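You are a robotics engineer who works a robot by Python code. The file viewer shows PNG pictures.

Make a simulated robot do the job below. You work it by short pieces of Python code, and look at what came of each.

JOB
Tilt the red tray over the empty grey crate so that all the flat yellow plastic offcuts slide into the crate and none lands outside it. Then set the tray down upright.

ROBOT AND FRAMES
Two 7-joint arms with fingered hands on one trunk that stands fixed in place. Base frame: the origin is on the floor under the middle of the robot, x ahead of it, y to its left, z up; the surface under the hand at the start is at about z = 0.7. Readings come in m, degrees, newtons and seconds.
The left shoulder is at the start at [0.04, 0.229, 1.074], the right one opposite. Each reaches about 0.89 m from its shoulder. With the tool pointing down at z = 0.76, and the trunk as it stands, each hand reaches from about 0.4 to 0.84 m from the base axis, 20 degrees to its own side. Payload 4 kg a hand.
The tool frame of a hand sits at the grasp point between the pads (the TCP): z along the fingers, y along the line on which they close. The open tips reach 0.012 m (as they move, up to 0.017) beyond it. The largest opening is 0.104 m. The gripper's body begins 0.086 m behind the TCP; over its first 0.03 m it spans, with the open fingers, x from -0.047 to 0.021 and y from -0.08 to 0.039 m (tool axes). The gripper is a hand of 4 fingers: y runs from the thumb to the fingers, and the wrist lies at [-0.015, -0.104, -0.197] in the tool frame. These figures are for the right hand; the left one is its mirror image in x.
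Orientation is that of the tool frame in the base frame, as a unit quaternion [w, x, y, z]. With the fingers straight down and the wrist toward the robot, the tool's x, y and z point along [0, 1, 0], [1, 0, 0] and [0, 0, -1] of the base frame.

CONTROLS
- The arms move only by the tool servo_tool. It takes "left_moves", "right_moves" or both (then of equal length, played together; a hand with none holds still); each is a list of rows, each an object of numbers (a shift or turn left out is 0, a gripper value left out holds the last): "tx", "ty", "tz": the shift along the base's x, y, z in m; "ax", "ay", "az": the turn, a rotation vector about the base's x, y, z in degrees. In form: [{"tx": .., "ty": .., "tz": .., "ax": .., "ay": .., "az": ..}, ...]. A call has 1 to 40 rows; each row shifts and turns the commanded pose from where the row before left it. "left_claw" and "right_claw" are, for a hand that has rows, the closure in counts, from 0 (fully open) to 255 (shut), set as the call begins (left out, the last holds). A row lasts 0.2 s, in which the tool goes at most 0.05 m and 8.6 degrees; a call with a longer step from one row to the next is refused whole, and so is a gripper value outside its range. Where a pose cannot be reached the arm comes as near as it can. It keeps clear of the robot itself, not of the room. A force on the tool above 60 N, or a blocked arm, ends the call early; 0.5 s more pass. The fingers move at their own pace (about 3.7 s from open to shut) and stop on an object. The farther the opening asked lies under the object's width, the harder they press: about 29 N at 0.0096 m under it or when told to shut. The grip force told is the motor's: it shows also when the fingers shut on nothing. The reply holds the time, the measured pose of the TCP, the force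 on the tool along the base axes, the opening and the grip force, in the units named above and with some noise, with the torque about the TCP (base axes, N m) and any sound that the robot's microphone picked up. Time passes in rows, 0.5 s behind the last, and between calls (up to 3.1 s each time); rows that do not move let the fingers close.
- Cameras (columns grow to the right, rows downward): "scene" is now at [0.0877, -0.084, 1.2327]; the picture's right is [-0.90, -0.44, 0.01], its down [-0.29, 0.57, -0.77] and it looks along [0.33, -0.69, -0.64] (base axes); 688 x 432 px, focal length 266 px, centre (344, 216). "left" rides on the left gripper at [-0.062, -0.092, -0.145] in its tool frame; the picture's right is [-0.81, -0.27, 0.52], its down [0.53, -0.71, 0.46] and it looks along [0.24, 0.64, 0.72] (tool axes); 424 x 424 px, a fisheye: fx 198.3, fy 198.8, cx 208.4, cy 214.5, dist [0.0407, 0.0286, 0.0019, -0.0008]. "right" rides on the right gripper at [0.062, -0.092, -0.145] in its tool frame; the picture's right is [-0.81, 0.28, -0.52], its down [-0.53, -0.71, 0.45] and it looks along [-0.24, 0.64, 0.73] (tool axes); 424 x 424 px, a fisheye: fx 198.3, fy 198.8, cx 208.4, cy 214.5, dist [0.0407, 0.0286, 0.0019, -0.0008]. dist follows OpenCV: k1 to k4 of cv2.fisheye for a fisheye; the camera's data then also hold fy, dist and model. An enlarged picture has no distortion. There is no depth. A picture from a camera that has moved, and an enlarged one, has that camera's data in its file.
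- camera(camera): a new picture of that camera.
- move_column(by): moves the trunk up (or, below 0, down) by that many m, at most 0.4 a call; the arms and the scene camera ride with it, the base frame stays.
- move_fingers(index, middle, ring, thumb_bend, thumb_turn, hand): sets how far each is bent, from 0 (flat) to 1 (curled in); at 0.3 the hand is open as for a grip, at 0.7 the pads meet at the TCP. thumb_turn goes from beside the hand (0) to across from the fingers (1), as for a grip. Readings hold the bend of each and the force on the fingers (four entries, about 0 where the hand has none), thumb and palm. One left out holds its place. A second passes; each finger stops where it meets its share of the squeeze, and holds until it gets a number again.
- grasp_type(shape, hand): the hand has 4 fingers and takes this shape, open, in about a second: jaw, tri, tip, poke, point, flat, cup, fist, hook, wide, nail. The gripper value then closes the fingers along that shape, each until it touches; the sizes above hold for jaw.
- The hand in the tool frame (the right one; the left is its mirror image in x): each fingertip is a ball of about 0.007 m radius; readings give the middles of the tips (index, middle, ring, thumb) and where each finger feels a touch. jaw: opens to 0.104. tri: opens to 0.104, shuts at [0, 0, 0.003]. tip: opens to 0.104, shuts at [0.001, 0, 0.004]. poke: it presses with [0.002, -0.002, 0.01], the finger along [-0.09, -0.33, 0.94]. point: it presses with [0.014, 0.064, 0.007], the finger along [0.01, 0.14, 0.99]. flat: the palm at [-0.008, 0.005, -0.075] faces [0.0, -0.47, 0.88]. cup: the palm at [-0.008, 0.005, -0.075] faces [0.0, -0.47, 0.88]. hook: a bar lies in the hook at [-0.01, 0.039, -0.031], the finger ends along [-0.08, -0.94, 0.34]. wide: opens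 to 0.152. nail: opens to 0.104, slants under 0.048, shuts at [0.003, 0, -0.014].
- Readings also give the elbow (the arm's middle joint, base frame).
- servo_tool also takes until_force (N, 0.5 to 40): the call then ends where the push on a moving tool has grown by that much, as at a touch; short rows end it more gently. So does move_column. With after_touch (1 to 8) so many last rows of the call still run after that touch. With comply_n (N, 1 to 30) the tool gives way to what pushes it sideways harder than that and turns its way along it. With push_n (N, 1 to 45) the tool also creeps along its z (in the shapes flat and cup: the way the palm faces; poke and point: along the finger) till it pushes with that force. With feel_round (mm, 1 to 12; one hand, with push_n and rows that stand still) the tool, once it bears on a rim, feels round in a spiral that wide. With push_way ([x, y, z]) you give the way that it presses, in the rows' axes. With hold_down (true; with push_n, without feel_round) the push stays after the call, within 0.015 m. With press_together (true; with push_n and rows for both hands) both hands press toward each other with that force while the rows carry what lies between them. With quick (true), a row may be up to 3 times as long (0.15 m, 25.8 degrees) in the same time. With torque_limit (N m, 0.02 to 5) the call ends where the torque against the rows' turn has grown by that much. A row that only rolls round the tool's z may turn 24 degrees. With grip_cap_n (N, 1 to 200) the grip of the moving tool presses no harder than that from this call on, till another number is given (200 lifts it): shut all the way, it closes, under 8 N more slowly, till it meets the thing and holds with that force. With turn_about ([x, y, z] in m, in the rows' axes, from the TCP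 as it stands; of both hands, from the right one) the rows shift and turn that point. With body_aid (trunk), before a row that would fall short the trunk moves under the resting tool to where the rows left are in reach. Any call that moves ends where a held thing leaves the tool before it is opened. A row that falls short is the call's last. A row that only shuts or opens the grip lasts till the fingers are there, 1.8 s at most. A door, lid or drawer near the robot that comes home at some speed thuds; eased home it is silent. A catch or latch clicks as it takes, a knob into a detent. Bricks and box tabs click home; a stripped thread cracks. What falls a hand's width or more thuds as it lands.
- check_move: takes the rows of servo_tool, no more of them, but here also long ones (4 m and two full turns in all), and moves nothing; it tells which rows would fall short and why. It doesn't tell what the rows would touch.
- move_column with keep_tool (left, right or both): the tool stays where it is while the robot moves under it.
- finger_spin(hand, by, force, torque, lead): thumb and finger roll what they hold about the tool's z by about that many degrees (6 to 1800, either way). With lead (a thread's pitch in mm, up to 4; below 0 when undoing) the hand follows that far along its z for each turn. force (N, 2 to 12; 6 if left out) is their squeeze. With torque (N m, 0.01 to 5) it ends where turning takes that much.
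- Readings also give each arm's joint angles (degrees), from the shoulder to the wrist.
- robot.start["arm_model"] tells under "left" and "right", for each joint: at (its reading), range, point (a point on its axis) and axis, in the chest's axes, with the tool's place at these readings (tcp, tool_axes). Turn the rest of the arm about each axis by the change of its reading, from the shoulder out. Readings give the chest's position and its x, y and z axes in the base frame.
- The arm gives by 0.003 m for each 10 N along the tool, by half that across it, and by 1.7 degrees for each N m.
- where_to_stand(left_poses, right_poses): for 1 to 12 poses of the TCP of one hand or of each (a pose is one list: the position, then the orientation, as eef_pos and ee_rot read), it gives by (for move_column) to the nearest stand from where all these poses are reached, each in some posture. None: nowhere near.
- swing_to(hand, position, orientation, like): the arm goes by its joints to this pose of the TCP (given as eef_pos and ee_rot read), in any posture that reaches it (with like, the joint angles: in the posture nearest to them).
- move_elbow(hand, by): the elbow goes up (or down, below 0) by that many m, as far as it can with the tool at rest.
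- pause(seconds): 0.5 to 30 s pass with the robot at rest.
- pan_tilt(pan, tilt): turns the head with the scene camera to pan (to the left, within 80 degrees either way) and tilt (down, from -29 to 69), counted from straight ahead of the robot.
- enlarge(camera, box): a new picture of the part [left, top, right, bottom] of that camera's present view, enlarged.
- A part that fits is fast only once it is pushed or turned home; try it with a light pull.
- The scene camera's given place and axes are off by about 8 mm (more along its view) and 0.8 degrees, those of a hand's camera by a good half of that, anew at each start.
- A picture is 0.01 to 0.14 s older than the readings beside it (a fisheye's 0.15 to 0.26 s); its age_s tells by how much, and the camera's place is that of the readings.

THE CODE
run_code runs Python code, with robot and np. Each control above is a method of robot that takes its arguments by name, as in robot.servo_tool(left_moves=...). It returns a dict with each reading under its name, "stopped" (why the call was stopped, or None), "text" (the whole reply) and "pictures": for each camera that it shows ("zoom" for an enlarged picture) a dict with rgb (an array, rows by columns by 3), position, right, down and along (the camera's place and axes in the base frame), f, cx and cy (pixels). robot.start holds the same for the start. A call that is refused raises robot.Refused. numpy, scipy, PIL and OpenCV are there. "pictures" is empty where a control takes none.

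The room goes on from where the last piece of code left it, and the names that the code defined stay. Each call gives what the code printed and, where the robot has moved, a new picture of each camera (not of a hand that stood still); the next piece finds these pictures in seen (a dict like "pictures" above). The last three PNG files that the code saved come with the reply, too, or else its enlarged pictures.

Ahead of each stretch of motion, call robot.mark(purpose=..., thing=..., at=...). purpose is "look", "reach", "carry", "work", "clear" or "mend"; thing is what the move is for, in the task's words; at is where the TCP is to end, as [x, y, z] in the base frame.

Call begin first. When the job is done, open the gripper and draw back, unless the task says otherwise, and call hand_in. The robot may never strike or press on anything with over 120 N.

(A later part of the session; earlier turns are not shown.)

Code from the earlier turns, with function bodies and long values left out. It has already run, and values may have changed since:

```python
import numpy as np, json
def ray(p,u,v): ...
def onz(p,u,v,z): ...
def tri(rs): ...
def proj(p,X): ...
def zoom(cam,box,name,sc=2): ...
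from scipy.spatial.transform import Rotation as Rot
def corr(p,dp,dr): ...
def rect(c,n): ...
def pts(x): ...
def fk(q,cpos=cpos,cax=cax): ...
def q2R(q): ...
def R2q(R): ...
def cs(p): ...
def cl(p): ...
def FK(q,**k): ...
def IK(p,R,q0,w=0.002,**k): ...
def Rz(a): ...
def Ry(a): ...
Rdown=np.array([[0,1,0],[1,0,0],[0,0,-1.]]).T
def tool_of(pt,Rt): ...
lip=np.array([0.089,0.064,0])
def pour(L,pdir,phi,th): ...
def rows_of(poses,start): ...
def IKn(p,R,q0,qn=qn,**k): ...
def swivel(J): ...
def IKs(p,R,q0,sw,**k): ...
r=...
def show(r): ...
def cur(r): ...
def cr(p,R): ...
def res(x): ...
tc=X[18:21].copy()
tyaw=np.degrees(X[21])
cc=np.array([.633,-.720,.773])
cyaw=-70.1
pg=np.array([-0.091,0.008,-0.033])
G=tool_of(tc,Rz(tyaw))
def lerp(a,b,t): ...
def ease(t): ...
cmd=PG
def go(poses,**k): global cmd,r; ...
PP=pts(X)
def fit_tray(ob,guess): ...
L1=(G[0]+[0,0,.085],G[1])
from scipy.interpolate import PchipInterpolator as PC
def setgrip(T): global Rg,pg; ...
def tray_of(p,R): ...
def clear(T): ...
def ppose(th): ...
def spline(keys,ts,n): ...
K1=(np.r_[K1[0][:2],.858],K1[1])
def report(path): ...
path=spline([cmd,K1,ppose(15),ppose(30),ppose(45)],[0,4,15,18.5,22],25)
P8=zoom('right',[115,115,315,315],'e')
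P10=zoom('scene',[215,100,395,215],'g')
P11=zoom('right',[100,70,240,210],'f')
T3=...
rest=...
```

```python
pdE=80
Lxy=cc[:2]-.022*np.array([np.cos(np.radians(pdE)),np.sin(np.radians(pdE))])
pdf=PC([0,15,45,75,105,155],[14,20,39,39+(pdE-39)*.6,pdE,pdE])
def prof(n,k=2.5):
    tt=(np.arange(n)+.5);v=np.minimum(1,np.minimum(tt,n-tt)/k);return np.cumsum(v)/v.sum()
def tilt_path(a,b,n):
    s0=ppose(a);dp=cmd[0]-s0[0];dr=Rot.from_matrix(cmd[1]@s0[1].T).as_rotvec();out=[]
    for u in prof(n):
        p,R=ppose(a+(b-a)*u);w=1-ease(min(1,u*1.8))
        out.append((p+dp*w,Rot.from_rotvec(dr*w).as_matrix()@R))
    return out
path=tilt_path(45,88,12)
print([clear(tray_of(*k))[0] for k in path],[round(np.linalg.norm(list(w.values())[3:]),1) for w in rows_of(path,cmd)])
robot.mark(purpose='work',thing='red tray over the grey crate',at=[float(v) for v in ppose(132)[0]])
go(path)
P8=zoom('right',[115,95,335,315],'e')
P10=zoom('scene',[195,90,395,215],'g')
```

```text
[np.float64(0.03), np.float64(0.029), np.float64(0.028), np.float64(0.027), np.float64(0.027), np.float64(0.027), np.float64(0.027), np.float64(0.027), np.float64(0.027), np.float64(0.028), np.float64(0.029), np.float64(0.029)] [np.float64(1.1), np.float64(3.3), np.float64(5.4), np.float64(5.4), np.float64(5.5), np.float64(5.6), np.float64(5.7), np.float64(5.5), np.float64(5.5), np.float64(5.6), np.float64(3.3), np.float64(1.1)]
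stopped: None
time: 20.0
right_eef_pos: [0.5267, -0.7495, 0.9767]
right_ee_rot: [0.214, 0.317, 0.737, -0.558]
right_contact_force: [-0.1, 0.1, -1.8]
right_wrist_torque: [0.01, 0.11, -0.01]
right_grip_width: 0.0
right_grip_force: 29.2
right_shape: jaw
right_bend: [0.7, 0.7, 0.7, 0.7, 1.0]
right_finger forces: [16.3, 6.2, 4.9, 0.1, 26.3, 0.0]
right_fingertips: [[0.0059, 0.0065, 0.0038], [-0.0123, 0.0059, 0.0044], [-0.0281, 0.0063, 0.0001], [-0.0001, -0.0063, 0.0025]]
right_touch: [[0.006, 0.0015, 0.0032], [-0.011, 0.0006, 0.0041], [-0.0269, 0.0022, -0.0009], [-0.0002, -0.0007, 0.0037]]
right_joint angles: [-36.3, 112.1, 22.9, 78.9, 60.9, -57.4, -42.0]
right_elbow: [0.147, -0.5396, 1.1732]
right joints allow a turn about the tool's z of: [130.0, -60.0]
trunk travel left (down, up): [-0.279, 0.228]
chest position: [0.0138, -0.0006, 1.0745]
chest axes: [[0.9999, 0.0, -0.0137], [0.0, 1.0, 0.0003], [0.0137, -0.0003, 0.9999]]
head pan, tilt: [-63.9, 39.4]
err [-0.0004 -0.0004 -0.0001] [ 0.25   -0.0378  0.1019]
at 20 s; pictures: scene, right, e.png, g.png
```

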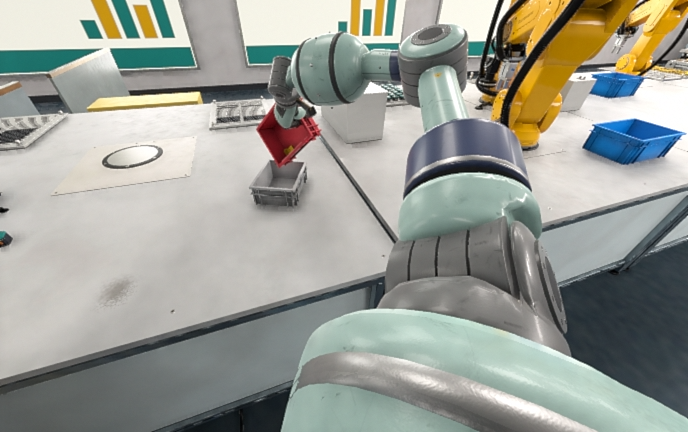

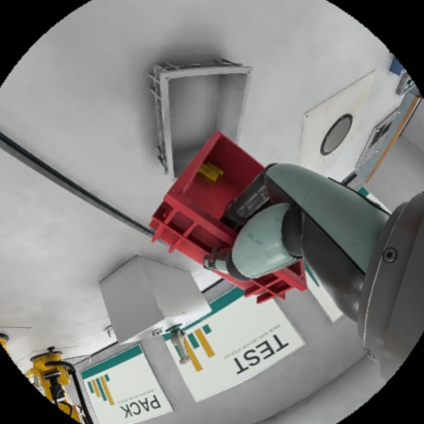

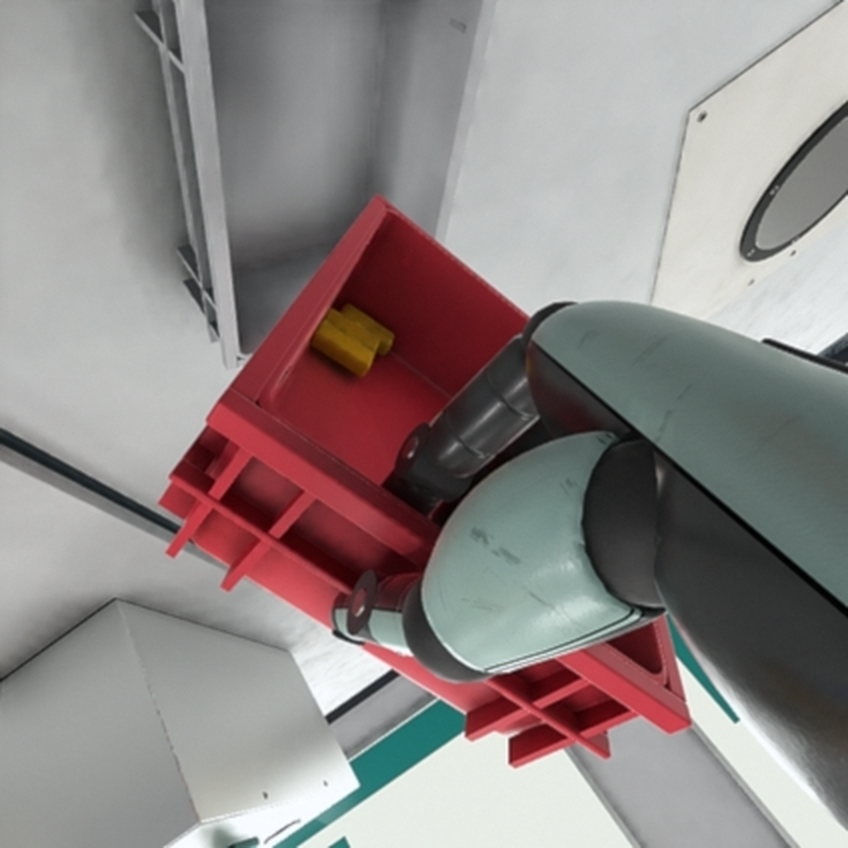

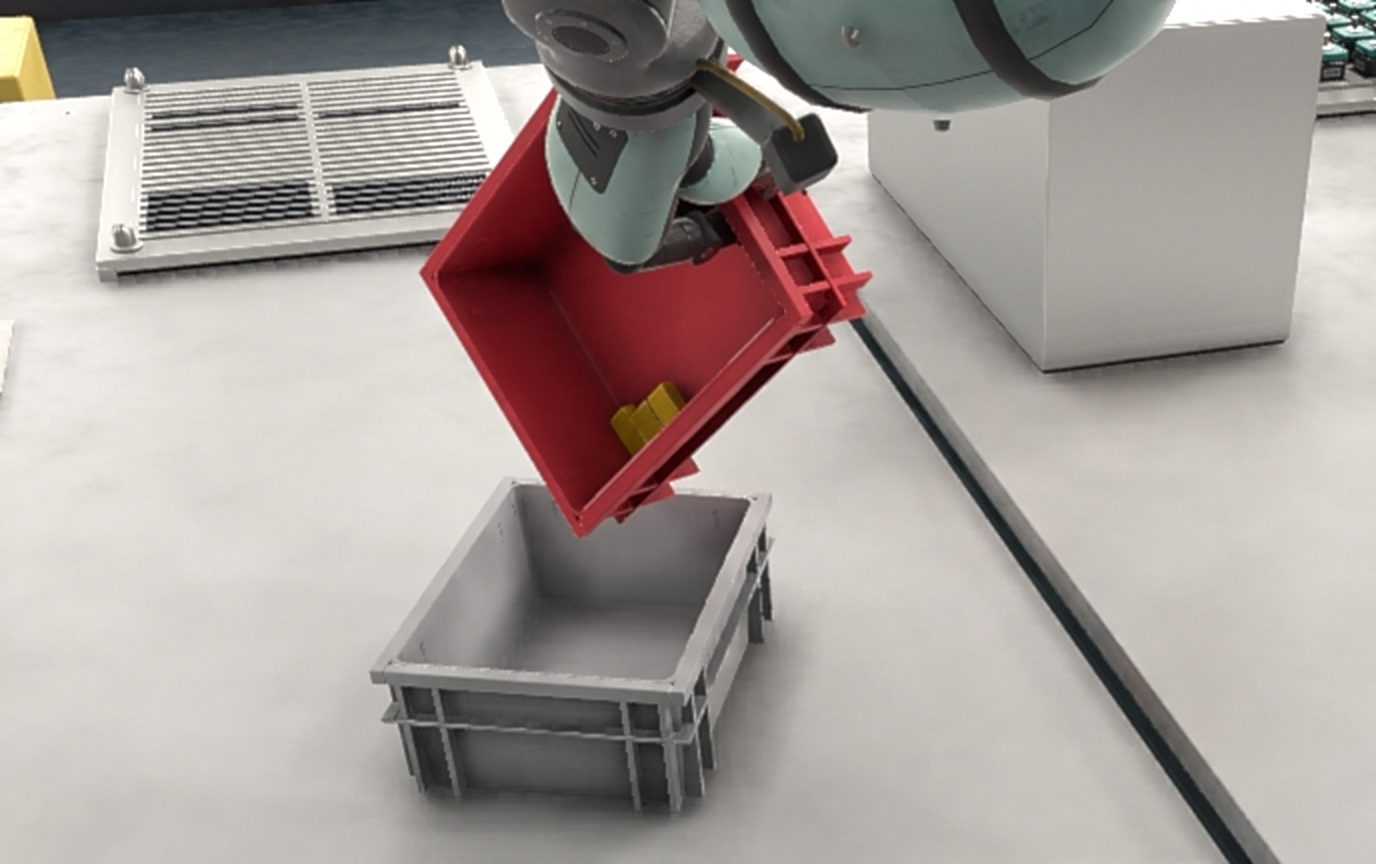

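```python
T4=fit_tray([('right',P8,dict(A=(377,194),D=(216,403),C=(691,723),r1=(171,556),r2=(513,766))),('scene',P10,dict(A=(580,538),B=(419,272),D=(803,320),r1=(869,275)))],tray_of(*cur(r)))
g=T4[1].T@[0,0,-1];print('lip',T4[0]+T4[1]@lip,'in crate',Rz(cyaw).T@(T4[0]+T4[1]@lip-cc),'g',g,np.degrees(np.arccos(-g[2])),np.degrees(np.arctan2(g[1],g[0])),'pd',np.degrees(np.arctan2(T4[1][1,2],T4[1][0,2])),clear(T4))
```

```text
tray [ 0.6026 -0.7222  0.9234] yaw,pitch,roll [ -0.7363  43.7173 -78.7226] res 8.25335392752288
tcp in tray [-0.0914  0.0079 -0.0304] rel [  2.6932 -10.3968   1.4194]
lip [ 0.6237 -0.7099  0.8165] in crate [-0.0126 -0.0053  0.0435] g [ 0.6911  0.7088 -0.1413] 81.87450415291008 45.72449393211015 pd 81.41713916231747 (np.float64(0.036), np.float64(0.793))
at 20 s; pictures: none, as the robot has not moved
```

```python
setgrip(T4);pg4=pg.copy()
def Rgrip(pitch,yaw=2.7,roll=1.4):return Rot.from_euler('ZYX',[yaw,pitch,roll],degrees=True).as_matrix()@Rdown
pdE=86
L4=T4[0]+T4[1]@lip
Lxy=cc[:2]-.022*np.array([np.cos(np.radians(pdE)),np.sin(np.radians(pdE))])
F=PC([82,105,125,150],[[L4[0],L4[1],L4[2],81.4,45.7,-10.4],[*Lxy,.800,pdE,52,-4],[*Lxy,.793,pdE,58,1],[*Lxy,.80,pdE,60,4]])
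def ppose(th):
    x,y,z,pd,ph,pi=F(th);pt,Rt=pour([x,y,z],pd,ph,th)
    return pt+Rt@pg4,Rt@Rgrip(pi)
path=tilt_path(82,128,20)
for p,R in path[3::4]:
    o=[]
    for pi in(-10,1,12):
        Rt=R@Rgrip(pi).T;pt=p-Rt@pg4;o.append((round(np.degrees(np.arccos(Rt[2,2]))),(Rz(cyaw).T@(pt+Rt@lip-cc)).round(3).tolist(),float(clear((pt,Rt))[0])))
    print(p.round(3),(p+R@[-.015,-.12,-.2]).round(2),(p+R@[.062,-.092,-.145]).round(2),o)
print(robot.check_move(right_moves=rows_of(path+[ppose(t) for t in(132,136,140,145)],cmd))['text'])
```

```text
[ 0.529 -0.746  0.973] [ 0.46 -0.56  1.09] [ 0.42 -0.6   1.01] [(91, [0.008, -0.009, 0.036], 0.035), (83, [-0.025, 0.001, 0.043], 0.046), (75, [-0.059, 0.007, 0.053], 0.047)]
[ 0.527 -0.735  0.964] [ 0.45 -0.53  1.04] [ 0.42 -0.59  0.97] [(103, [0.032, -0.013, 0.031], 0.029), (95, [-0.002, -0.003, 0.029], 0.038), (88, [-0.037, 0.002, 0.032], 0.047)]
[ 0.521 -0.71   0.951] [ 0.45 -0.49  0.97] [ 0.42 -0.56  0.92] [(115, [0.042, -0.017, 0.031], 0.034), (108, [0.009, -0.006, 0.022], 0.033), (101, [-0.025, -0.0, 0.017], 0.043)]
[ 0.514 -0.686  0.934] [ 0.44 -0.46  0.91] [ 0.41 -0.55  0.86] [(126, [0.047, -0.019, 0.036], 0.039), (120, [0.018, -0.008, 0.019], 0.037), (113, [-0.015, -0.002, 0.007], 0.033)]
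[ 0.512 -0.67   0.924] [ 0.44 -0.45  0.86] [ 0.41 -0.54  0.83] [(134, [0.048, -0.019, 0.042], 0.043), (128, [0.021, -0.009, 0.021], 0.037), (122, [-0.009, -0.004, 0.004], 0.029)]
right hand would fall short: row 19, 21, 22, 23, 24 (row 19: joint 1 at its end (1 is at the shoulder); short by 0.004 m and 1.0 degrees; another posture of the arm reaches the last pose; with body_aid the robot looks for a place from which the rows are in reach)
right fingertips at the last pose, as now bent (base frame): [[0.511, -0.646, 0.901], [0.522, -0.635, 0.91], [0.532, -0.622, 0.915], [0.505, -0.635, 0.906]]
at 20 s; pictures: scene
```

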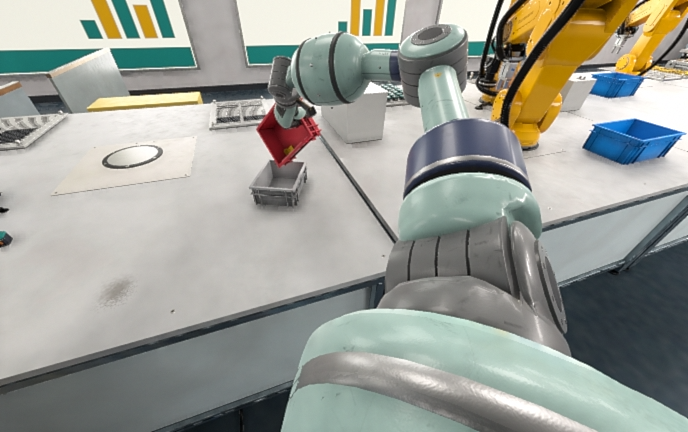

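```python
for pdE,ph in((86,45),(92,42),(98,38)):
    Lxy=cc[:2]-.022*np.array([np.cos(np.radians(pdE)),np.sin(np.radians(pdE))])
    F=PC([82,105,125,150],[[L4[0],L4[1],L4[2],81.4,45.7,-10.4],[*Lxy,.800,81.4+(pdE-81.4)*.6,45.7+(ph-45.7)*.6,-4],[*Lxy,.793,pdE,ph,1],[*Lxy,.80,pdE,ph,4]])
    path=tilt_path(82,128,20)
    for p,R in path[7::6]:
        o=[]
        for pi in(-10,1,12):
            Rt=R@Rgrip(pi).T;pt=p-Rt@pg4;o.append((round(np.degrees(np.arccos(Rt[2,2]))),(Rz(cyaw).T@(pt+Rt@lip-cc)).round(3).tolist(),float(clear((pt,Rt))[0])))
        print(p.round(3),(p+R@[-.015,-.12,-.2]).round(2),(p+R@[.062,-.092,-.145]).round(2),o)
    print(pdE,ph,robot.check_move(right_moves=rows_of(path+[ppose(t) for t in(132,136,140,145)],cmd))['text'].split('\n')[0])
```

```text
[ 0.542 -0.731  0.972] [ 0.49 -0.52  1.05] [ 0.44 -0.58  0.99] [(103, [0.032, -0.014, 0.031], 0.029), (95, [-0.002, -0.002, 0.03], 0.039), (87, [-0.036, 0.005, 0.033], 0.049)]
[ 0.547 -0.691  0.959] [ 0.5  -0.46  0.97] [ 0.45 -0.54  0.92] [(122, [0.045, -0.018, 0.033], 0.037), (114, [0.014, -0.007, 0.02], 0.036), (105, [-0.02, 0.001, 0.012], 0.04)]
[ 0.549 -0.657  0.944] [ 0.5  -0.43  0.9 ] [ 0.46 -0.52  0.87] [(136, [0.048, -0.02, 0.041], 0.043), (128, [0.021, -0.009, 0.021], 0.044), (120, [-0.01, -0.002, 0.005], 0.032)]
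86 45 right hand would fall short: row 18, 19, 21, 22, 23, 24 (row 18: joint 1, 2 at its end (1 is at the shoulder); short by 0.003 m and 1.0 degrees; another posture of the arm reaches the last pose; with body_aid the robot looks for a place from which the rows are in reach)
[ 0.548 -0.736  0.974] [ 0.49 -0.53  1.06] [ 0.44 -0.59  0.99] [(103, [0.033, -0.011, 0.031], 0.029), (95, [-0.001, -0.001, 0.03], 0.038), (87, [-0.036, 0.005, 0.034], 0.051)]
[ 0.553 -0.697  0.963] [ 0.49 -0.47  0.98] [ 0.45 -0.55  0.93] [(122, [0.047, -0.014, 0.033], 0.036), (114, [0.014, -0.005, 0.02], 0.034), (105, [-0.02, -0.0, 0.013], 0.039)]
[ 0.552 -0.663  0.947] [ 0.49 -0.44  0.9 ] [ 0.45 -0.53  0.88] [(136, [0.05, -0.015, 0.041], 0.042), (128, [0.022, -0.007, 0.021], 0.044), (120, [-0.009, -0.003, 0.005], 0.031)]
92 42 right hand would fall short: row 21, 22, 23, 24 (row 21: joint 1, 2 at its end (1 is at the shoulder); short by 0.011 m and 4.0 degrees; another posture of the arm reaches the last pose; with body_aid the robot looks for a place from which the rows are in reach)
[ 0.556 -0.739  0.977] [ 0.49 -0.53  1.06] [ 0.45 -0.6   1.  ] [(103, [0.034, -0.009, 0.031], 0.028), (95, [-0.001, -0.0, 0.03], 0.037), (86, [-0.036, 0.004, 0.034], 0.053)]
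[ 0.562 -0.701  0.967] [ 0.48 -0.48  0.98] [ 0.44 -0.56  0.94] [(122, [0.048, -0.01, 0.033], 0.035), (114, [0.015, -0.004, 0.02], 0.034), (105, [-0.02, -0.001, 0.013], 0.038)]
[ 0.558 -0.667  0.951] [ 0.48 -0.45  0.91] [ 0.44 -0.54  0.89] [(137, [0.052, -0.009, 0.041], 0.041), (128, [0.023, -0.005, 0.021], 0.043), (119, [-0.009, -0.003, 0.005], 0.029)]
98 38 right hand would fall short: row 21, 22, 23, 24 (row 21: joint 1, 2 at its end (1 is at the shoulder); short by 0.007 m and 3.0 degrees; another posture of the arm reaches the last pose; with body_aid the robot looks for a place from which the rows are in reach)
at 20 s; pictures: scene
```

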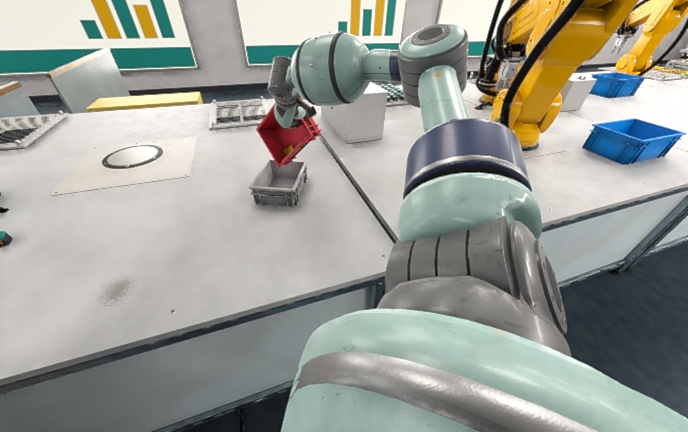

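```python
pdE,ph=92,42
Lxy=cc[:2]-.022*np.array([np.cos(np.radians(pdE)),np.sin(np.radians(pdE))])
F=PC([82,105,125,150],[[L4[0],L4[1],L4[2],81.4,45.7,-10.4],[*Lxy,.800,81.4+(pdE-81.4)*.6,45.7+(ph-45.7)*.6,-4],[*Lxy,.793,pdE,ph,1],[*Lxy,.80,pdE,ph,4]])
C88=cmd
path=tilt_path(82,125,18)
robot.mark(purpose='work',thing='yellow offcuts from the red tray into the grey crate',at=[float(v) for v in path[-1][0]])
go(path)
P8=zoom('right',[115,85,345,315],'e')
P10=zoom('scene',[195,100,395,225],'g')
P9=zoom('left',[344,100,424,200],'f')
```

```text
stopped: None
time: 24.1
right_eef_pos: [0.5505, -0.6723, 0.9511]
right_ee_rot: [-0.308, -0.161, -0.433, 0.832]
right_contact_force: [0.0, 0.0, -2.4]
right_wrist_torque: [0.06, 0.07, 0.01]
right_grip_width: 0.0
right_grip_force: 29.1
right_shape: jaw
right_bend: [0.7, 0.7, 0.7, 0.7, 1.0]
right_finger forces: [17.0, 8.2, 3.7, 0.0, 28.1, 0.1]
right_fingertips: [[0.0059, 0.0065, 0.0038], [-0.0123, 0.0059, 0.0044], [-0.0266, 0.0059, 0.0], [-0.0001, -0.0063, 0.0025]]
right_touch: [[0.0059, 0.0018, 0.0038], [-0.0115, 0.0011, 0.0043], [-0.0266, 0.0007, -0.0003], [-0.0009, -0.0012, 0.002]]
right_joint angles: [-64.1, 133.2, 13.9, 86.6, 20.8, -86.6, -4.8]
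right_elbow: [0.2693, -0.4763, 1.1531]
right joints allow a turn about the tool's z of: [30.0, -20.0]
trunk travel left (down, up): [-0.279, 0.228]
chest position: [0.014, -0.0005, 1.0745]
chest axes: [[0.9999, 0.0, -0.0139], [0.0, 1.0, 0.0002], [0.0139, -0.0002, 0.9999]]
head pan, tilt: [-63.9, 39.4]
heard: thud
err [-0.0017 -0.001   0.0001] [-0.1184 -0.1638  0.1248]
at 24 s; pictures: scene, right, e.png, g.png, f.png
```

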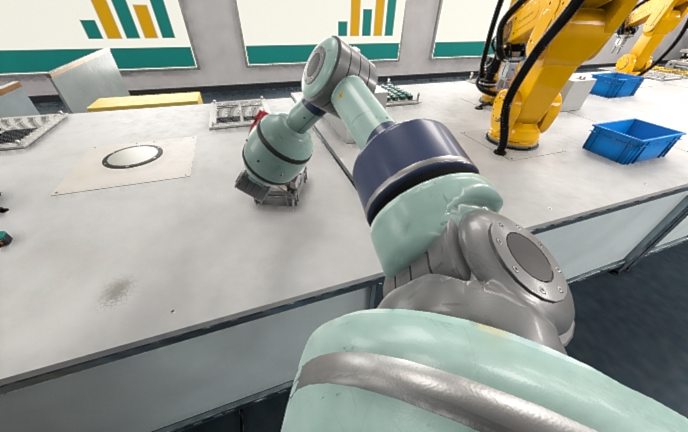

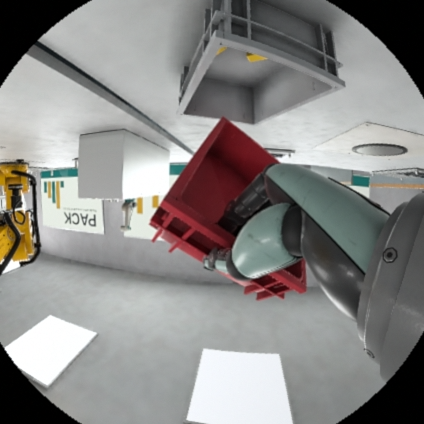

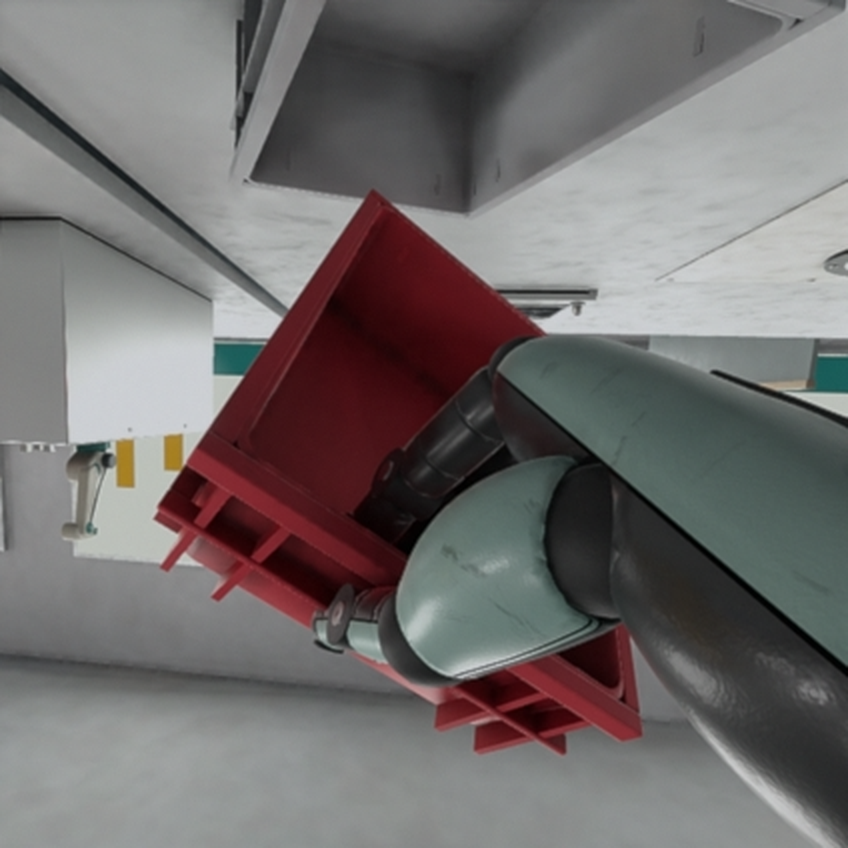

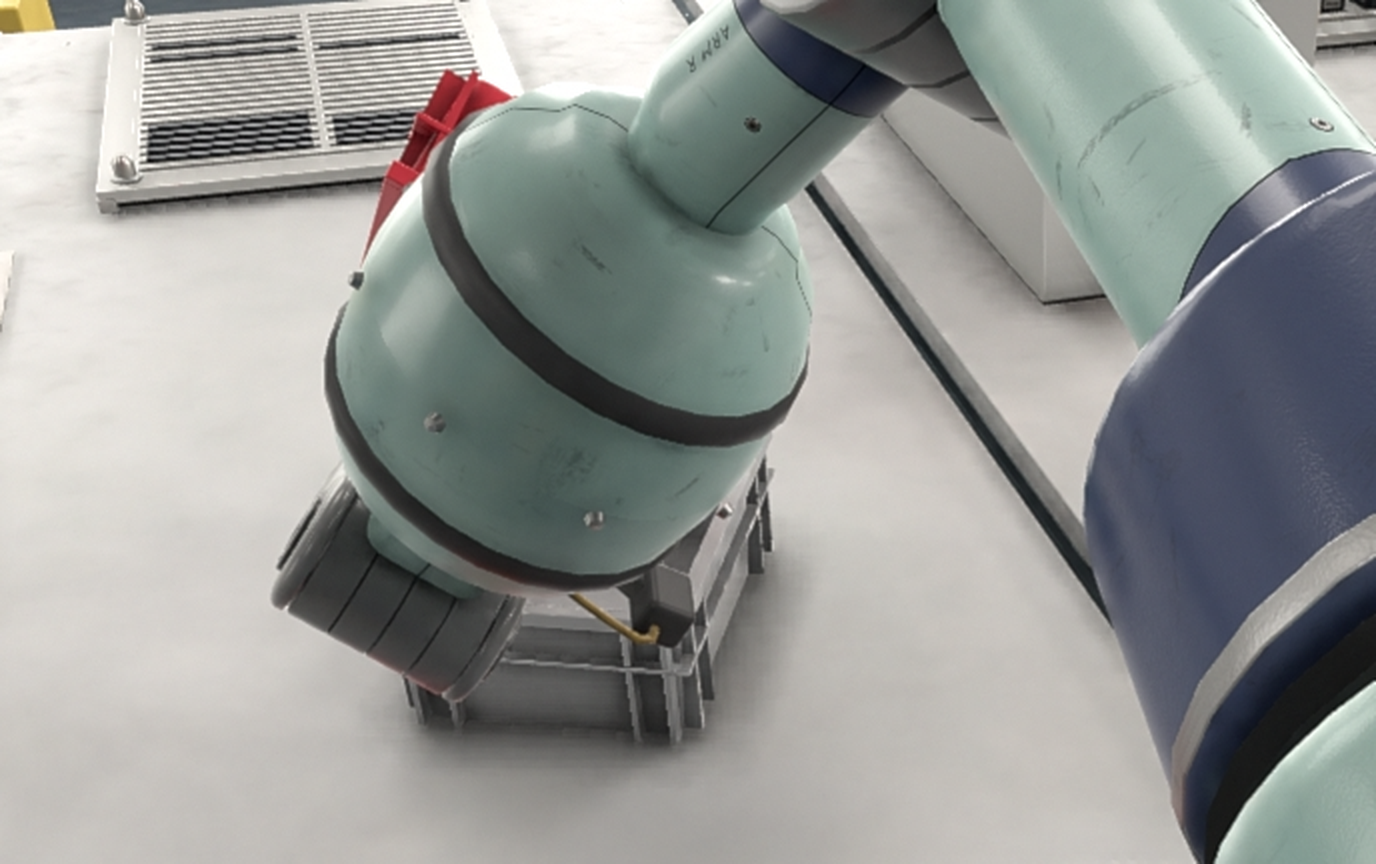

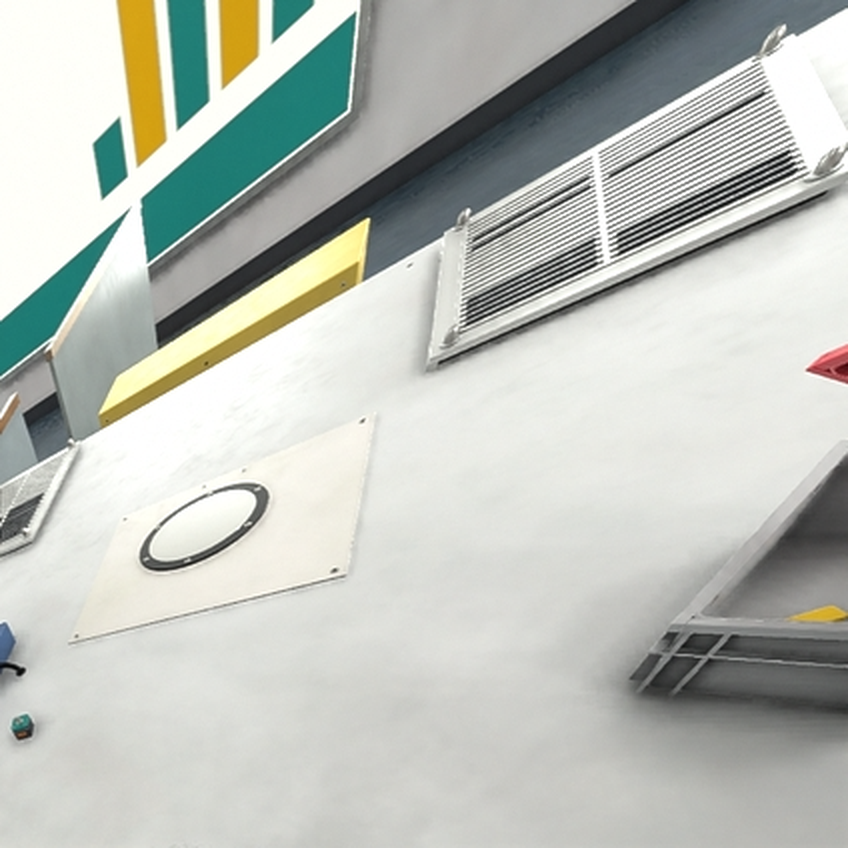

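```python
T5=fit_tray([('right',P8,dict(A=(373,189),D=(196,445),C=(641,735),r1=(165,571),r2=(476,752)))],tray_of(*cur(r)))
print('tilt',np.degrees(np.arccos(T5[1][2,2])),clear(T5))
Rend=Rz(tyaw)@Rgrip(-17,5,0);pend=tc+Rz(tyaw)@pg4
ABOVE=(pend+[0,0,.05],Rend)
def back(u):
    R=lerp(cmd0,ABOVE,float(PC([0,.4,.8,1],[0,.47,.92,1])(u)))[1]
    w=float(PC([0,.4,.8,1],[0,.27,.82,1])(u));p=cmd0[0]+(ABOVE[0]-cmd0[0])*w
    p[2]=float(PC([0,.2,.4,.7,1],[cmd0[0][2],.988,.982,.89,ABOVE[0][2]])(u))
    return p,R
cmd0=cmd
path=[back(u) for u in np.linspace(0,1,26)[1:]]
q=np.array(r['right_joint angles'])
for (p,R),row in zip(path,rows_of(path,cmd)):
    o=[]
    for pi in(-21,-10,0):
        Rt=R@Rgrip(pi,5,0).T;pt=p-Rt@pg4;o.append(tuple(float(v) for v in clear((pt,Rt))))
    q,e,ea=IK(p,R,q);v=np.array(list(row.values()))
    print(p.round(3),round(np.linalg.norm(v[:3]),3),round(np.linalg.norm(v[3:]),1),round(np.degrees(np.arccos(Rt[2,2]))),o,'cam',(p+R@[.062,-.092,-.145]).round(2),q.round(0))
print(robot.check_move(right_moves=rows_of(path+[(pend,Rend),(pend+[0,0,.1],Rend)],cmd))['text'])
```

```text
tray [ 0.6165 -0.688   0.8852] yaw,pitch,roll [ -35.8157   34.7321 -138.839 ] res 1.4987644126991313
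tcp in tray [-0.0891  0.0074 -0.0309] rel [ 1.208  -3.8279  0.5562]
tilt 128.2228381896971 (np.float64(0.042), np.float64(0.788))
[ 0.551 -0.667  0.962] 0.012 6.8 120 [(0.062, 0.834), (0.057, 0.812), (0.052, 0.797)] cam [ 0.45 -0.52  0.91] [-61. 133.  17.  89.  24. -87.  -5.]
[ 0.549 -0.661  0.972] 0.012 6.7 114 [(0.073, 0.841), (0.07, 0.823), (0.052, 0.81)] cam [ 0.46 -0.51  0.92] [-58. 131.  19.  91.  27. -87.  -3.]
[ 0.546 -0.654  0.981] 0.011 6.7 109 [(0.084, 0.847), (0.07, 0.832), (0.054, 0.823)] cam [ 0.46 -0.5   0.94] [-56. 130.  22.  93.  29. -87.  -2.]
[ 0.544 -0.647  0.986] 0.01 6.7 103 [(0.092, 0.852), (0.072, 0.841), (0.062, 0.835)] cam [ 0.46 -0.49  0.95] [-54. 128.  24.  94.  32. -88.   0.]
[ 0.541 -0.638  0.988] 0.009 6.6 97 [(0.089, 0.855), (0.076, 0.848), (0.072, 0.845)] cam [ 0.47 -0.47  0.96] [-52. 127.  27.  95.  34. -88.   3.]
[ 0.537 -0.629  0.988] 0.01 6.6 92 [(0.088, 0.858), (0.081, 0.854), (0.082, 0.854)] cam [ 0.47 -0.46  0.97] [-51. 125.  29.  97.  36. -88.   6.]
[ 0.534 -0.62   0.987] 0.01 6.6 86 [(0.089, 0.86), (0.088, 0.861), (0.088, 0.861)] cam [ 0.47 -0.45  0.98] [-50. 124.  32.  98.  38. -89.   9.]
[ 0.53  -0.609  0.986] 0.011 6.6 80 [(0.091, 0.862), (0.092, 0.863), (0.093, 0.866)] cam [ 0.47 -0.44  0.99] [-49. 122.  34. 100.  40. -89.  13.]
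[ 0.527 -0.599  0.984] 0.011 6.5 74 [(0.093, 0.86), (0.092, 0.865), (0.099, 0.872)] cam [ 0.47 -0.43  0.99] [-48. 120.  36. 102.  42. -89.  16.]
[ 0.523 -0.588  0.982] 0.012 6.5 68 [(0.092, 0.859), (0.095, 0.868), (0.106, 0.878)] cam [ 0.47 -0.42  1.  ] [-47. 118.  38. 104.  43. -89.  20.]
[ 0.518 -0.575  0.978] 0.014 6.7 62 [(0.087, 0.856), (0.097, 0.87), (0.112, 0.884)] cam [ 0.46 -0.4   1.01] [-46. 116.  39. 106.  44. -89.  25.]
[ 0.513 -0.56   0.969] 0.018 7.1 56 [(0.079, 0.851), (0.096, 0.869), (0.116, 0.887)] cam [ 0.46 -0.39  1.01] [-46. 114.  41. 109.  45. -89.  30.]
[ 0.507 -0.543  0.957] 0.022 7.4 49 [(0.071, 0.844), (0.094, 0.866), (0.119, 0.887)] cam [ 0.45 -0.38  1.01] [-46. 112.  43. 113.  46. -88.  37.]
[ 0.5   -0.524  0.943] 0.024 7.4 43 [(0.064, 0.837), (0.094, 0.862), (0.124, 0.875)] cam [ 0.44 -0.36  1.01] [-46. 109.  44. 117.  45. -88.  44.]
[ 0.494 -0.505  0.928] 0.026 7.2 37 [(0.065, 0.829), (0.098, 0.858), (0.132, 0.864)] cam [ 0.43 -0.35  1.  ] [-47. 107.  44. 121.  44. -87.  51.]
[ 0.487 -0.486  0.912] 0.026 6.9 31 [(0.073, 0.822), (0.105, 0.853), (0.138, 0.852)] cam [ 0.42 -0.34  1.  ] [-49. 104.  45. 125.  43. -85.  59.]
[ 0.48  -0.467  0.897] 0.025 6.4 26 [(0.079, 0.815), (0.109, 0.842), (0.141, 0.842)] cam [ 0.41 -0.32  0.99] [-50. 102.  45. 128.  40. -84.  66.]
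[ 0.474 -0.448  0.883] 0.024 5.7 22 [(0.079, 0.809), (0.11, 0.833), (0.141, 0.833)] cam [ 0.4  -0.31  0.98] [-52. 101.  44. 132.  37. -83.  74.]
[ 0.468 -0.432  0.869] 0.022 4.8 19 [(0.072, 0.802), (0.104, 0.824), (0.135, 0.824)] cam [ 0.39 -0.3   0.97] [-54. 100.  44. 135.  34. -82.  81.]
[ 0.463 -0.418  0.855] 0.021 3.8 18 [(0.064, 0.794), (0.093, 0.813), (0.124, 0.814)] cam [ 0.39 -0.29  0.96] [-57. 100.  43. 137.  30. -81.  88.]
[ 0.458 -0.405  0.84 ] 0.02 3.1 17 [(0.062, 0.784), (0.085, 0.802), (0.114, 0.802)] cam [ 0.38 -0.28  0.95] [-60. 101.  42. 138.  26. -81.  94.]
[ 0.454 -0.393  0.825] 0.02 2.8 17 [(0.067, 0.773), (0.081, 0.79), (0.106, 0.79)] cam [ 0.37 -0.27  0.93] [-63. 102.  41. 139.  22. -81. 100.]
[ 0.45  -0.382  0.81 ] 0.019 2.4 17 [(0.078, 0.762), (0.082, 0.777), (0.101, 0.777)] cam [ 0.37 -0.26  0.92] [-66. 104.  40. 140.  18. -81. 107.]
[ 0.446 -0.371  0.794] 0.019 1.9 17 [(0.088, 0.749), (0.087, 0.763), (0.1, 0.763)] cam [ 0.36 -0.25  0.91] [-66. 108.  35. 140.  14. -81. 114.]
[ 0.443 -0.362  0.778] 0.019 1.2 17 [(0.098, 0.735), (0.096, 0.747), (0.102, 0.745)] cam [ 0.36 -0.25  0.89] [-66. 113.  29. 140.  11. -82. 123.]
every row is in reach
right fingertips at the last pose, as now bent (base frame): [[0.452, -0.36, 0.826], [0.444, -0.376, 0.826], [0.436, -0.389, 0.83], [0.439, -0.36, 0.824]]
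at 24 s; pictures: scene
```

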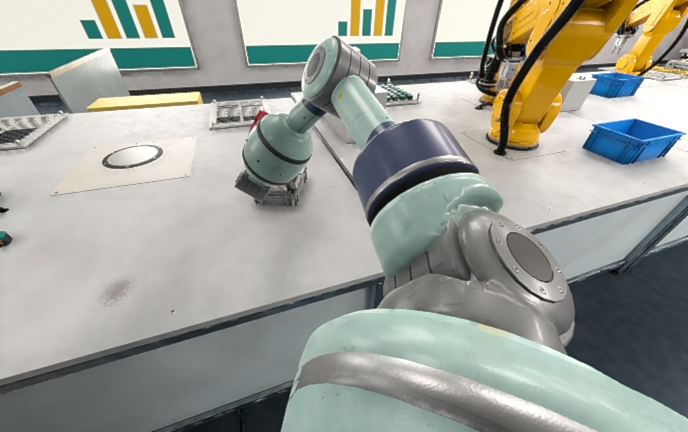

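```python
P12=zoom('right',[195,15,295,115],'e')
P13=zoom('left',[384,120,424,160],'f')
```

```text
at 24 s; pictures: e.png, f.png
```

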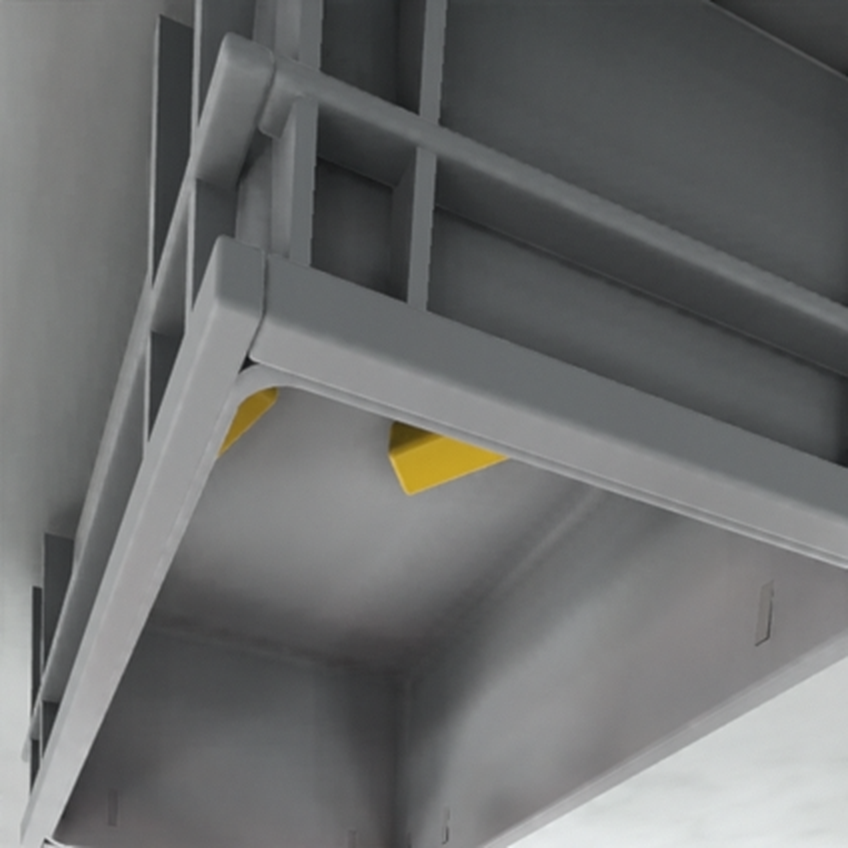

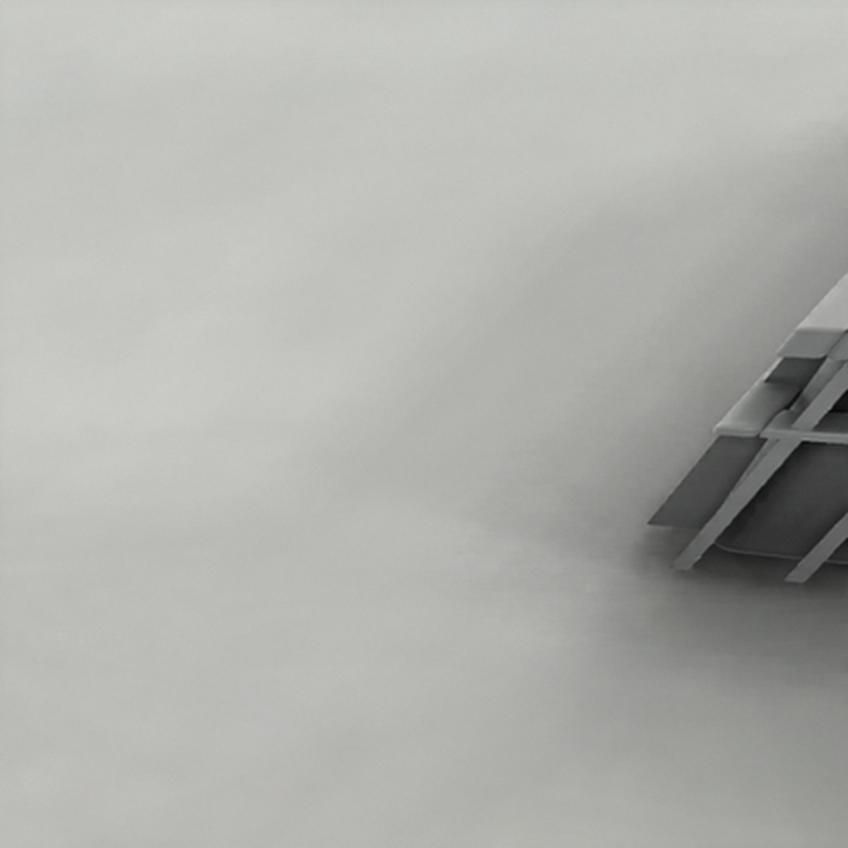

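```python
M1=(np.array([.545,-.705,.995]),lerp(cmd0,ABOVE,.36)[1])
path=[lerp(cmd0,M1,u) for u in prof(9,2)]
for p,R in path:
    o=[]
    for pi in(-21,-10,0):
        Rt=R@Rgrip(pi,3,0).T;pt=p-Rt@pg4;o.append(float(clear((pt,Rt))[0]))
    print(o,(Rz(cyaw).T@(p+R@[.062,-.092,-.145]-cc)).round(3))
robot.mark(purpose='carry',thing='red tray',at=[float(v) for v in pend])
go(path)
P12=zoom('right',[125,20,325,220],'e')
```

```text
[0.051, 0.042, 0.043] [-0.238 -0.112  0.122]
[0.052, 0.046, 0.046] [-0.238 -0.106  0.13 ]
[0.055, 0.052, 0.05] [-0.238 -0.1    0.142]
[0.06, 0.059, 0.048] [-0.237 -0.094  0.156]
[0.066, 0.065, 0.053] [-0.235 -0.088  0.17 ]
[0.074, 0.071, 0.065] [-0.233 -0.084  0.186]
[0.084, 0.082, 0.082] [-0.23  -0.081  0.202]
[0.091, 0.09, 0.093] [-0.228 -0.079  0.214]
[0.093, 0.093, 0.096] [-0.227 -0.079  0.219]
stopped: None
time: 26.3
right_eef_pos: [0.5465, -0.7056, 0.9962]
right_ee_rot: [-0.286, -0.507, -0.558, 0.592]
right_contact_force: [0.6, -0.9, -1.3]
right_wrist_torque: [0.04, 0.09, 0.01]
right_grip_width: 0.0
right_grip_force: 29.2
right_shape: jaw
right_bend: [0.7, 0.7, 0.7, 0.7, 1.0]
right_finger forces: [16.2, 8.0, 4.5, 0.0, 28.3, 0.0]
right_fingertips: [[0.0052, 0.0045, 0.0039], [-0.0123, 0.0059, 0.0044], [-0.0266, 0.0059, 0.0], [-0.0001, -0.0063, 0.0025]]
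right_touch: [[0.0062, 0.0011, 0.0048], [-0.0114, 0.0005, 0.0033], [-0.0275, 0.0025, -0.0006], [0.0, -0.0016, 0.0032]]
right_joint angles: [-48.7, 119.2, 30.2, 84.4, 37.3, -74.4, 3.0]
right_elbow: [0.194, -0.521, 1.1744]
right joints allow a turn about the tool's z of: [80.0, -60.0]
trunk travel left (down, up): [-0.279, 0.228]
chest position: [0.0138, -0.0006, 1.0745]
chest axes: [[0.9999, 0.0, -0.0136], [0.0, 1.0, 0.0003], [0.0136, -0.0003, 0.9999]]
head pan, tilt: [-63.9, 39.4]
err [ 0.0015 -0.0006  0.0012] [ 0.0506  0.1339 -0.2172]
at 26 s; pictures: scene, right, e.png
```

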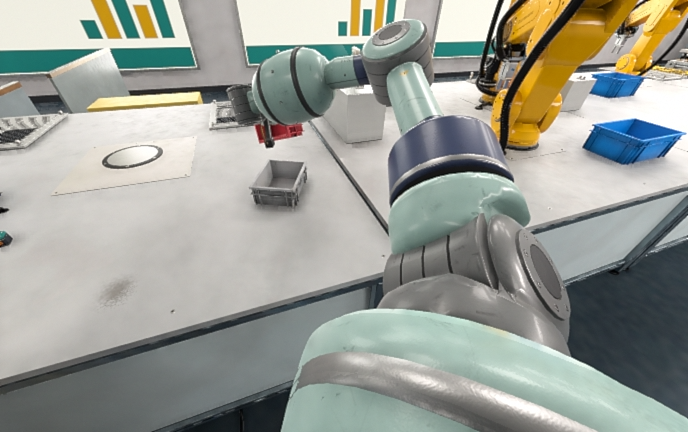

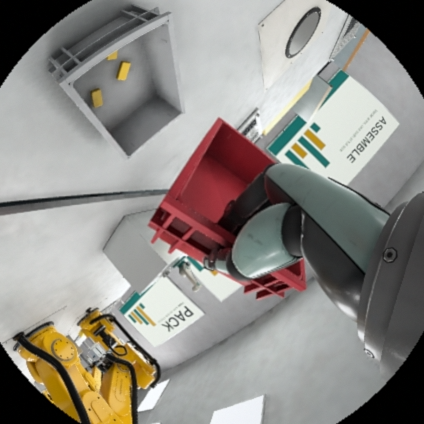

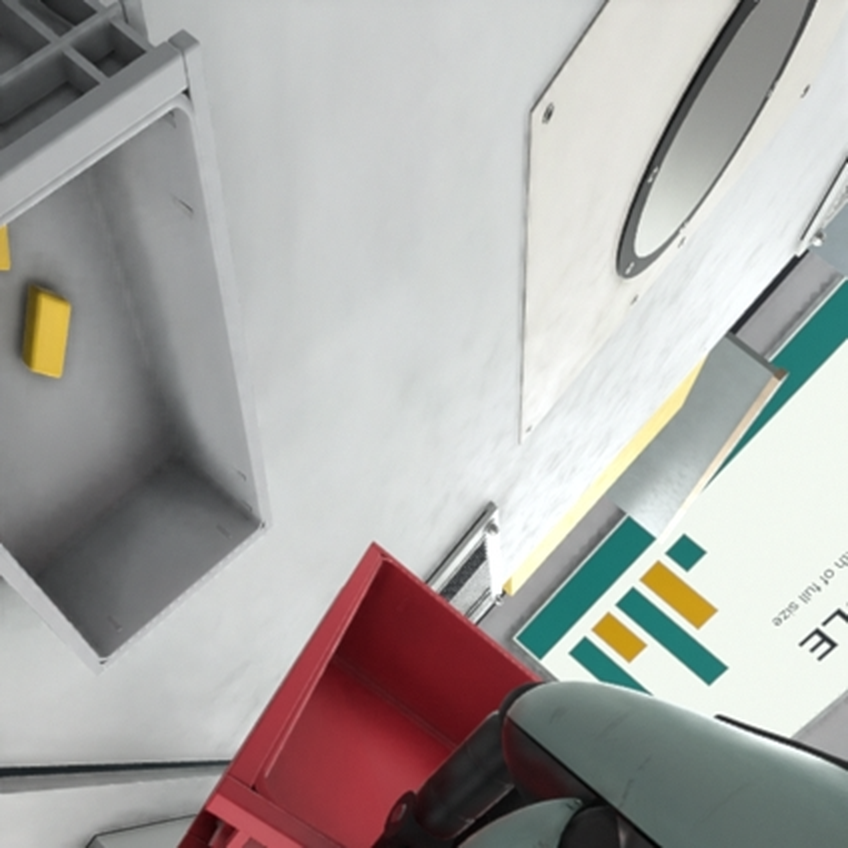

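```python
P12=zoom('right',[65,30,165,130],'d')
cmd0=cmd
ABOVE=(pend+[0,0,.04],Rend)
def back(u):
    R=lerp(cmd0,ABOVE,float(PC([0,.4,.8,1],[0,.52,.94,1])(u)))[1]
    w=float(PC([0,.4,.8,1],[0,.42,.87,1])(u));p=cmd0[0]+(ABOVE[0]-cmd0[0])*w
    p[2]=float(PC([0,.4,.75,1],[cmd0[0][2],.945,.855,ABOVE[0][2]])(u))
    return p,R
path=[back(u) for u in prof(21,2.5)]
mn=[]
for (p,R) in path:
    mn.append(np.min([clear((p-(R@Rgrip(pi,5,0).T)@pg4,R@Rgrip(pi,5,0).T)) for pi in(-21,-10,0)],axis=0))
mn=np.array(mn);V=np.array([list(w.values()) for w in rows_of(path,cmd)])
ck=robot.check_move(right_moves=rows_of(path+[(pend,Rend),(pend+[0,0,.1],Rend)],cmd))['text']
print(mn.min(0),np.linalg.norm(V[:,:3],axis=1).max(),np.linalg.norm(V[:,3:],axis=1).max(),ck)
if mn[:,0].min()>.035 and mn[:,1].min()>.715 and ck.startswith('every'):
    robot.mark(purpose='carry',thing='red tray',at=[float(v) for v in pend])
    go(path)
    P8=zoom('right',[115,115,315,315],'e')
    P9=zoom('left',[324,150,424,290],'f')
```

```text
[0.059 0.725] 0.02768649705625069 6.72437503228569 every row is in reach
right fingertips at the last pose, as now bent (base frame): [[0.451, -0.36, 0.826], [0.444, -0.376, 0.827], [0.436, -0.389, 0.83], [0.439, -0.36, 0.824]]
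stopped: None
time: 31.5
right_eef_pos: [0.4428, -0.3612, 0.7682]
right_ee_rot: [0.126, 0.848, 0.51, 0.076]
right_contact_force: [-0.5, 0.3, -1.5]
right_wrist_torque: [0.11, 0.07, 0.01]
right_grip_width: 0.0
right_grip_force: 29.0
right_shape: jaw
right_bend: [0.7, 0.7, 0.7, 0.7, 1.0]
right_finger forces: [18.7, 7.8, 3.0, 0.1, 29.6, 0.0]
right_fingertips: [[0.0056, 0.006, 0.0039], [-0.0096, 0.005, 0.0044], [-0.0266, 0.0059, 0.0], [-0.0001, -0.0063, 0.0025]]
right_touch: [[0.0064, 0.0028, 0.0029], [-0.0106, 0.0017, 0.0029], [-0.0272, 0.001, -0.0009], [0.0, -0.0013, 0.0038]]
right_joint angles: [-57.9, 120.2, 17.3, 138.4, 11.3, -77.9, 131.6]
right_elbow: [0.2095, -0.5211, 1.1469]
right joints allow a turn about the tool's z of: [50.0, -350.0]
trunk travel left (down, up): [-0.279, 0.228]
chest position: [0.0142, -0.001, 1.0739]
chest axes: [[0.9999, 0.0, -0.0137], [0.0, 1.0, 0.0002], [0.0137, -0.0002, 0.9999]]
head pan, tilt: [-63.9, 39.4]
err [-0.0002  0.0006 -0.    ] [0.0585 0.0642 0.023 ]
at 32 s; pictures: scene, right, d.png, e.png, f.png
```

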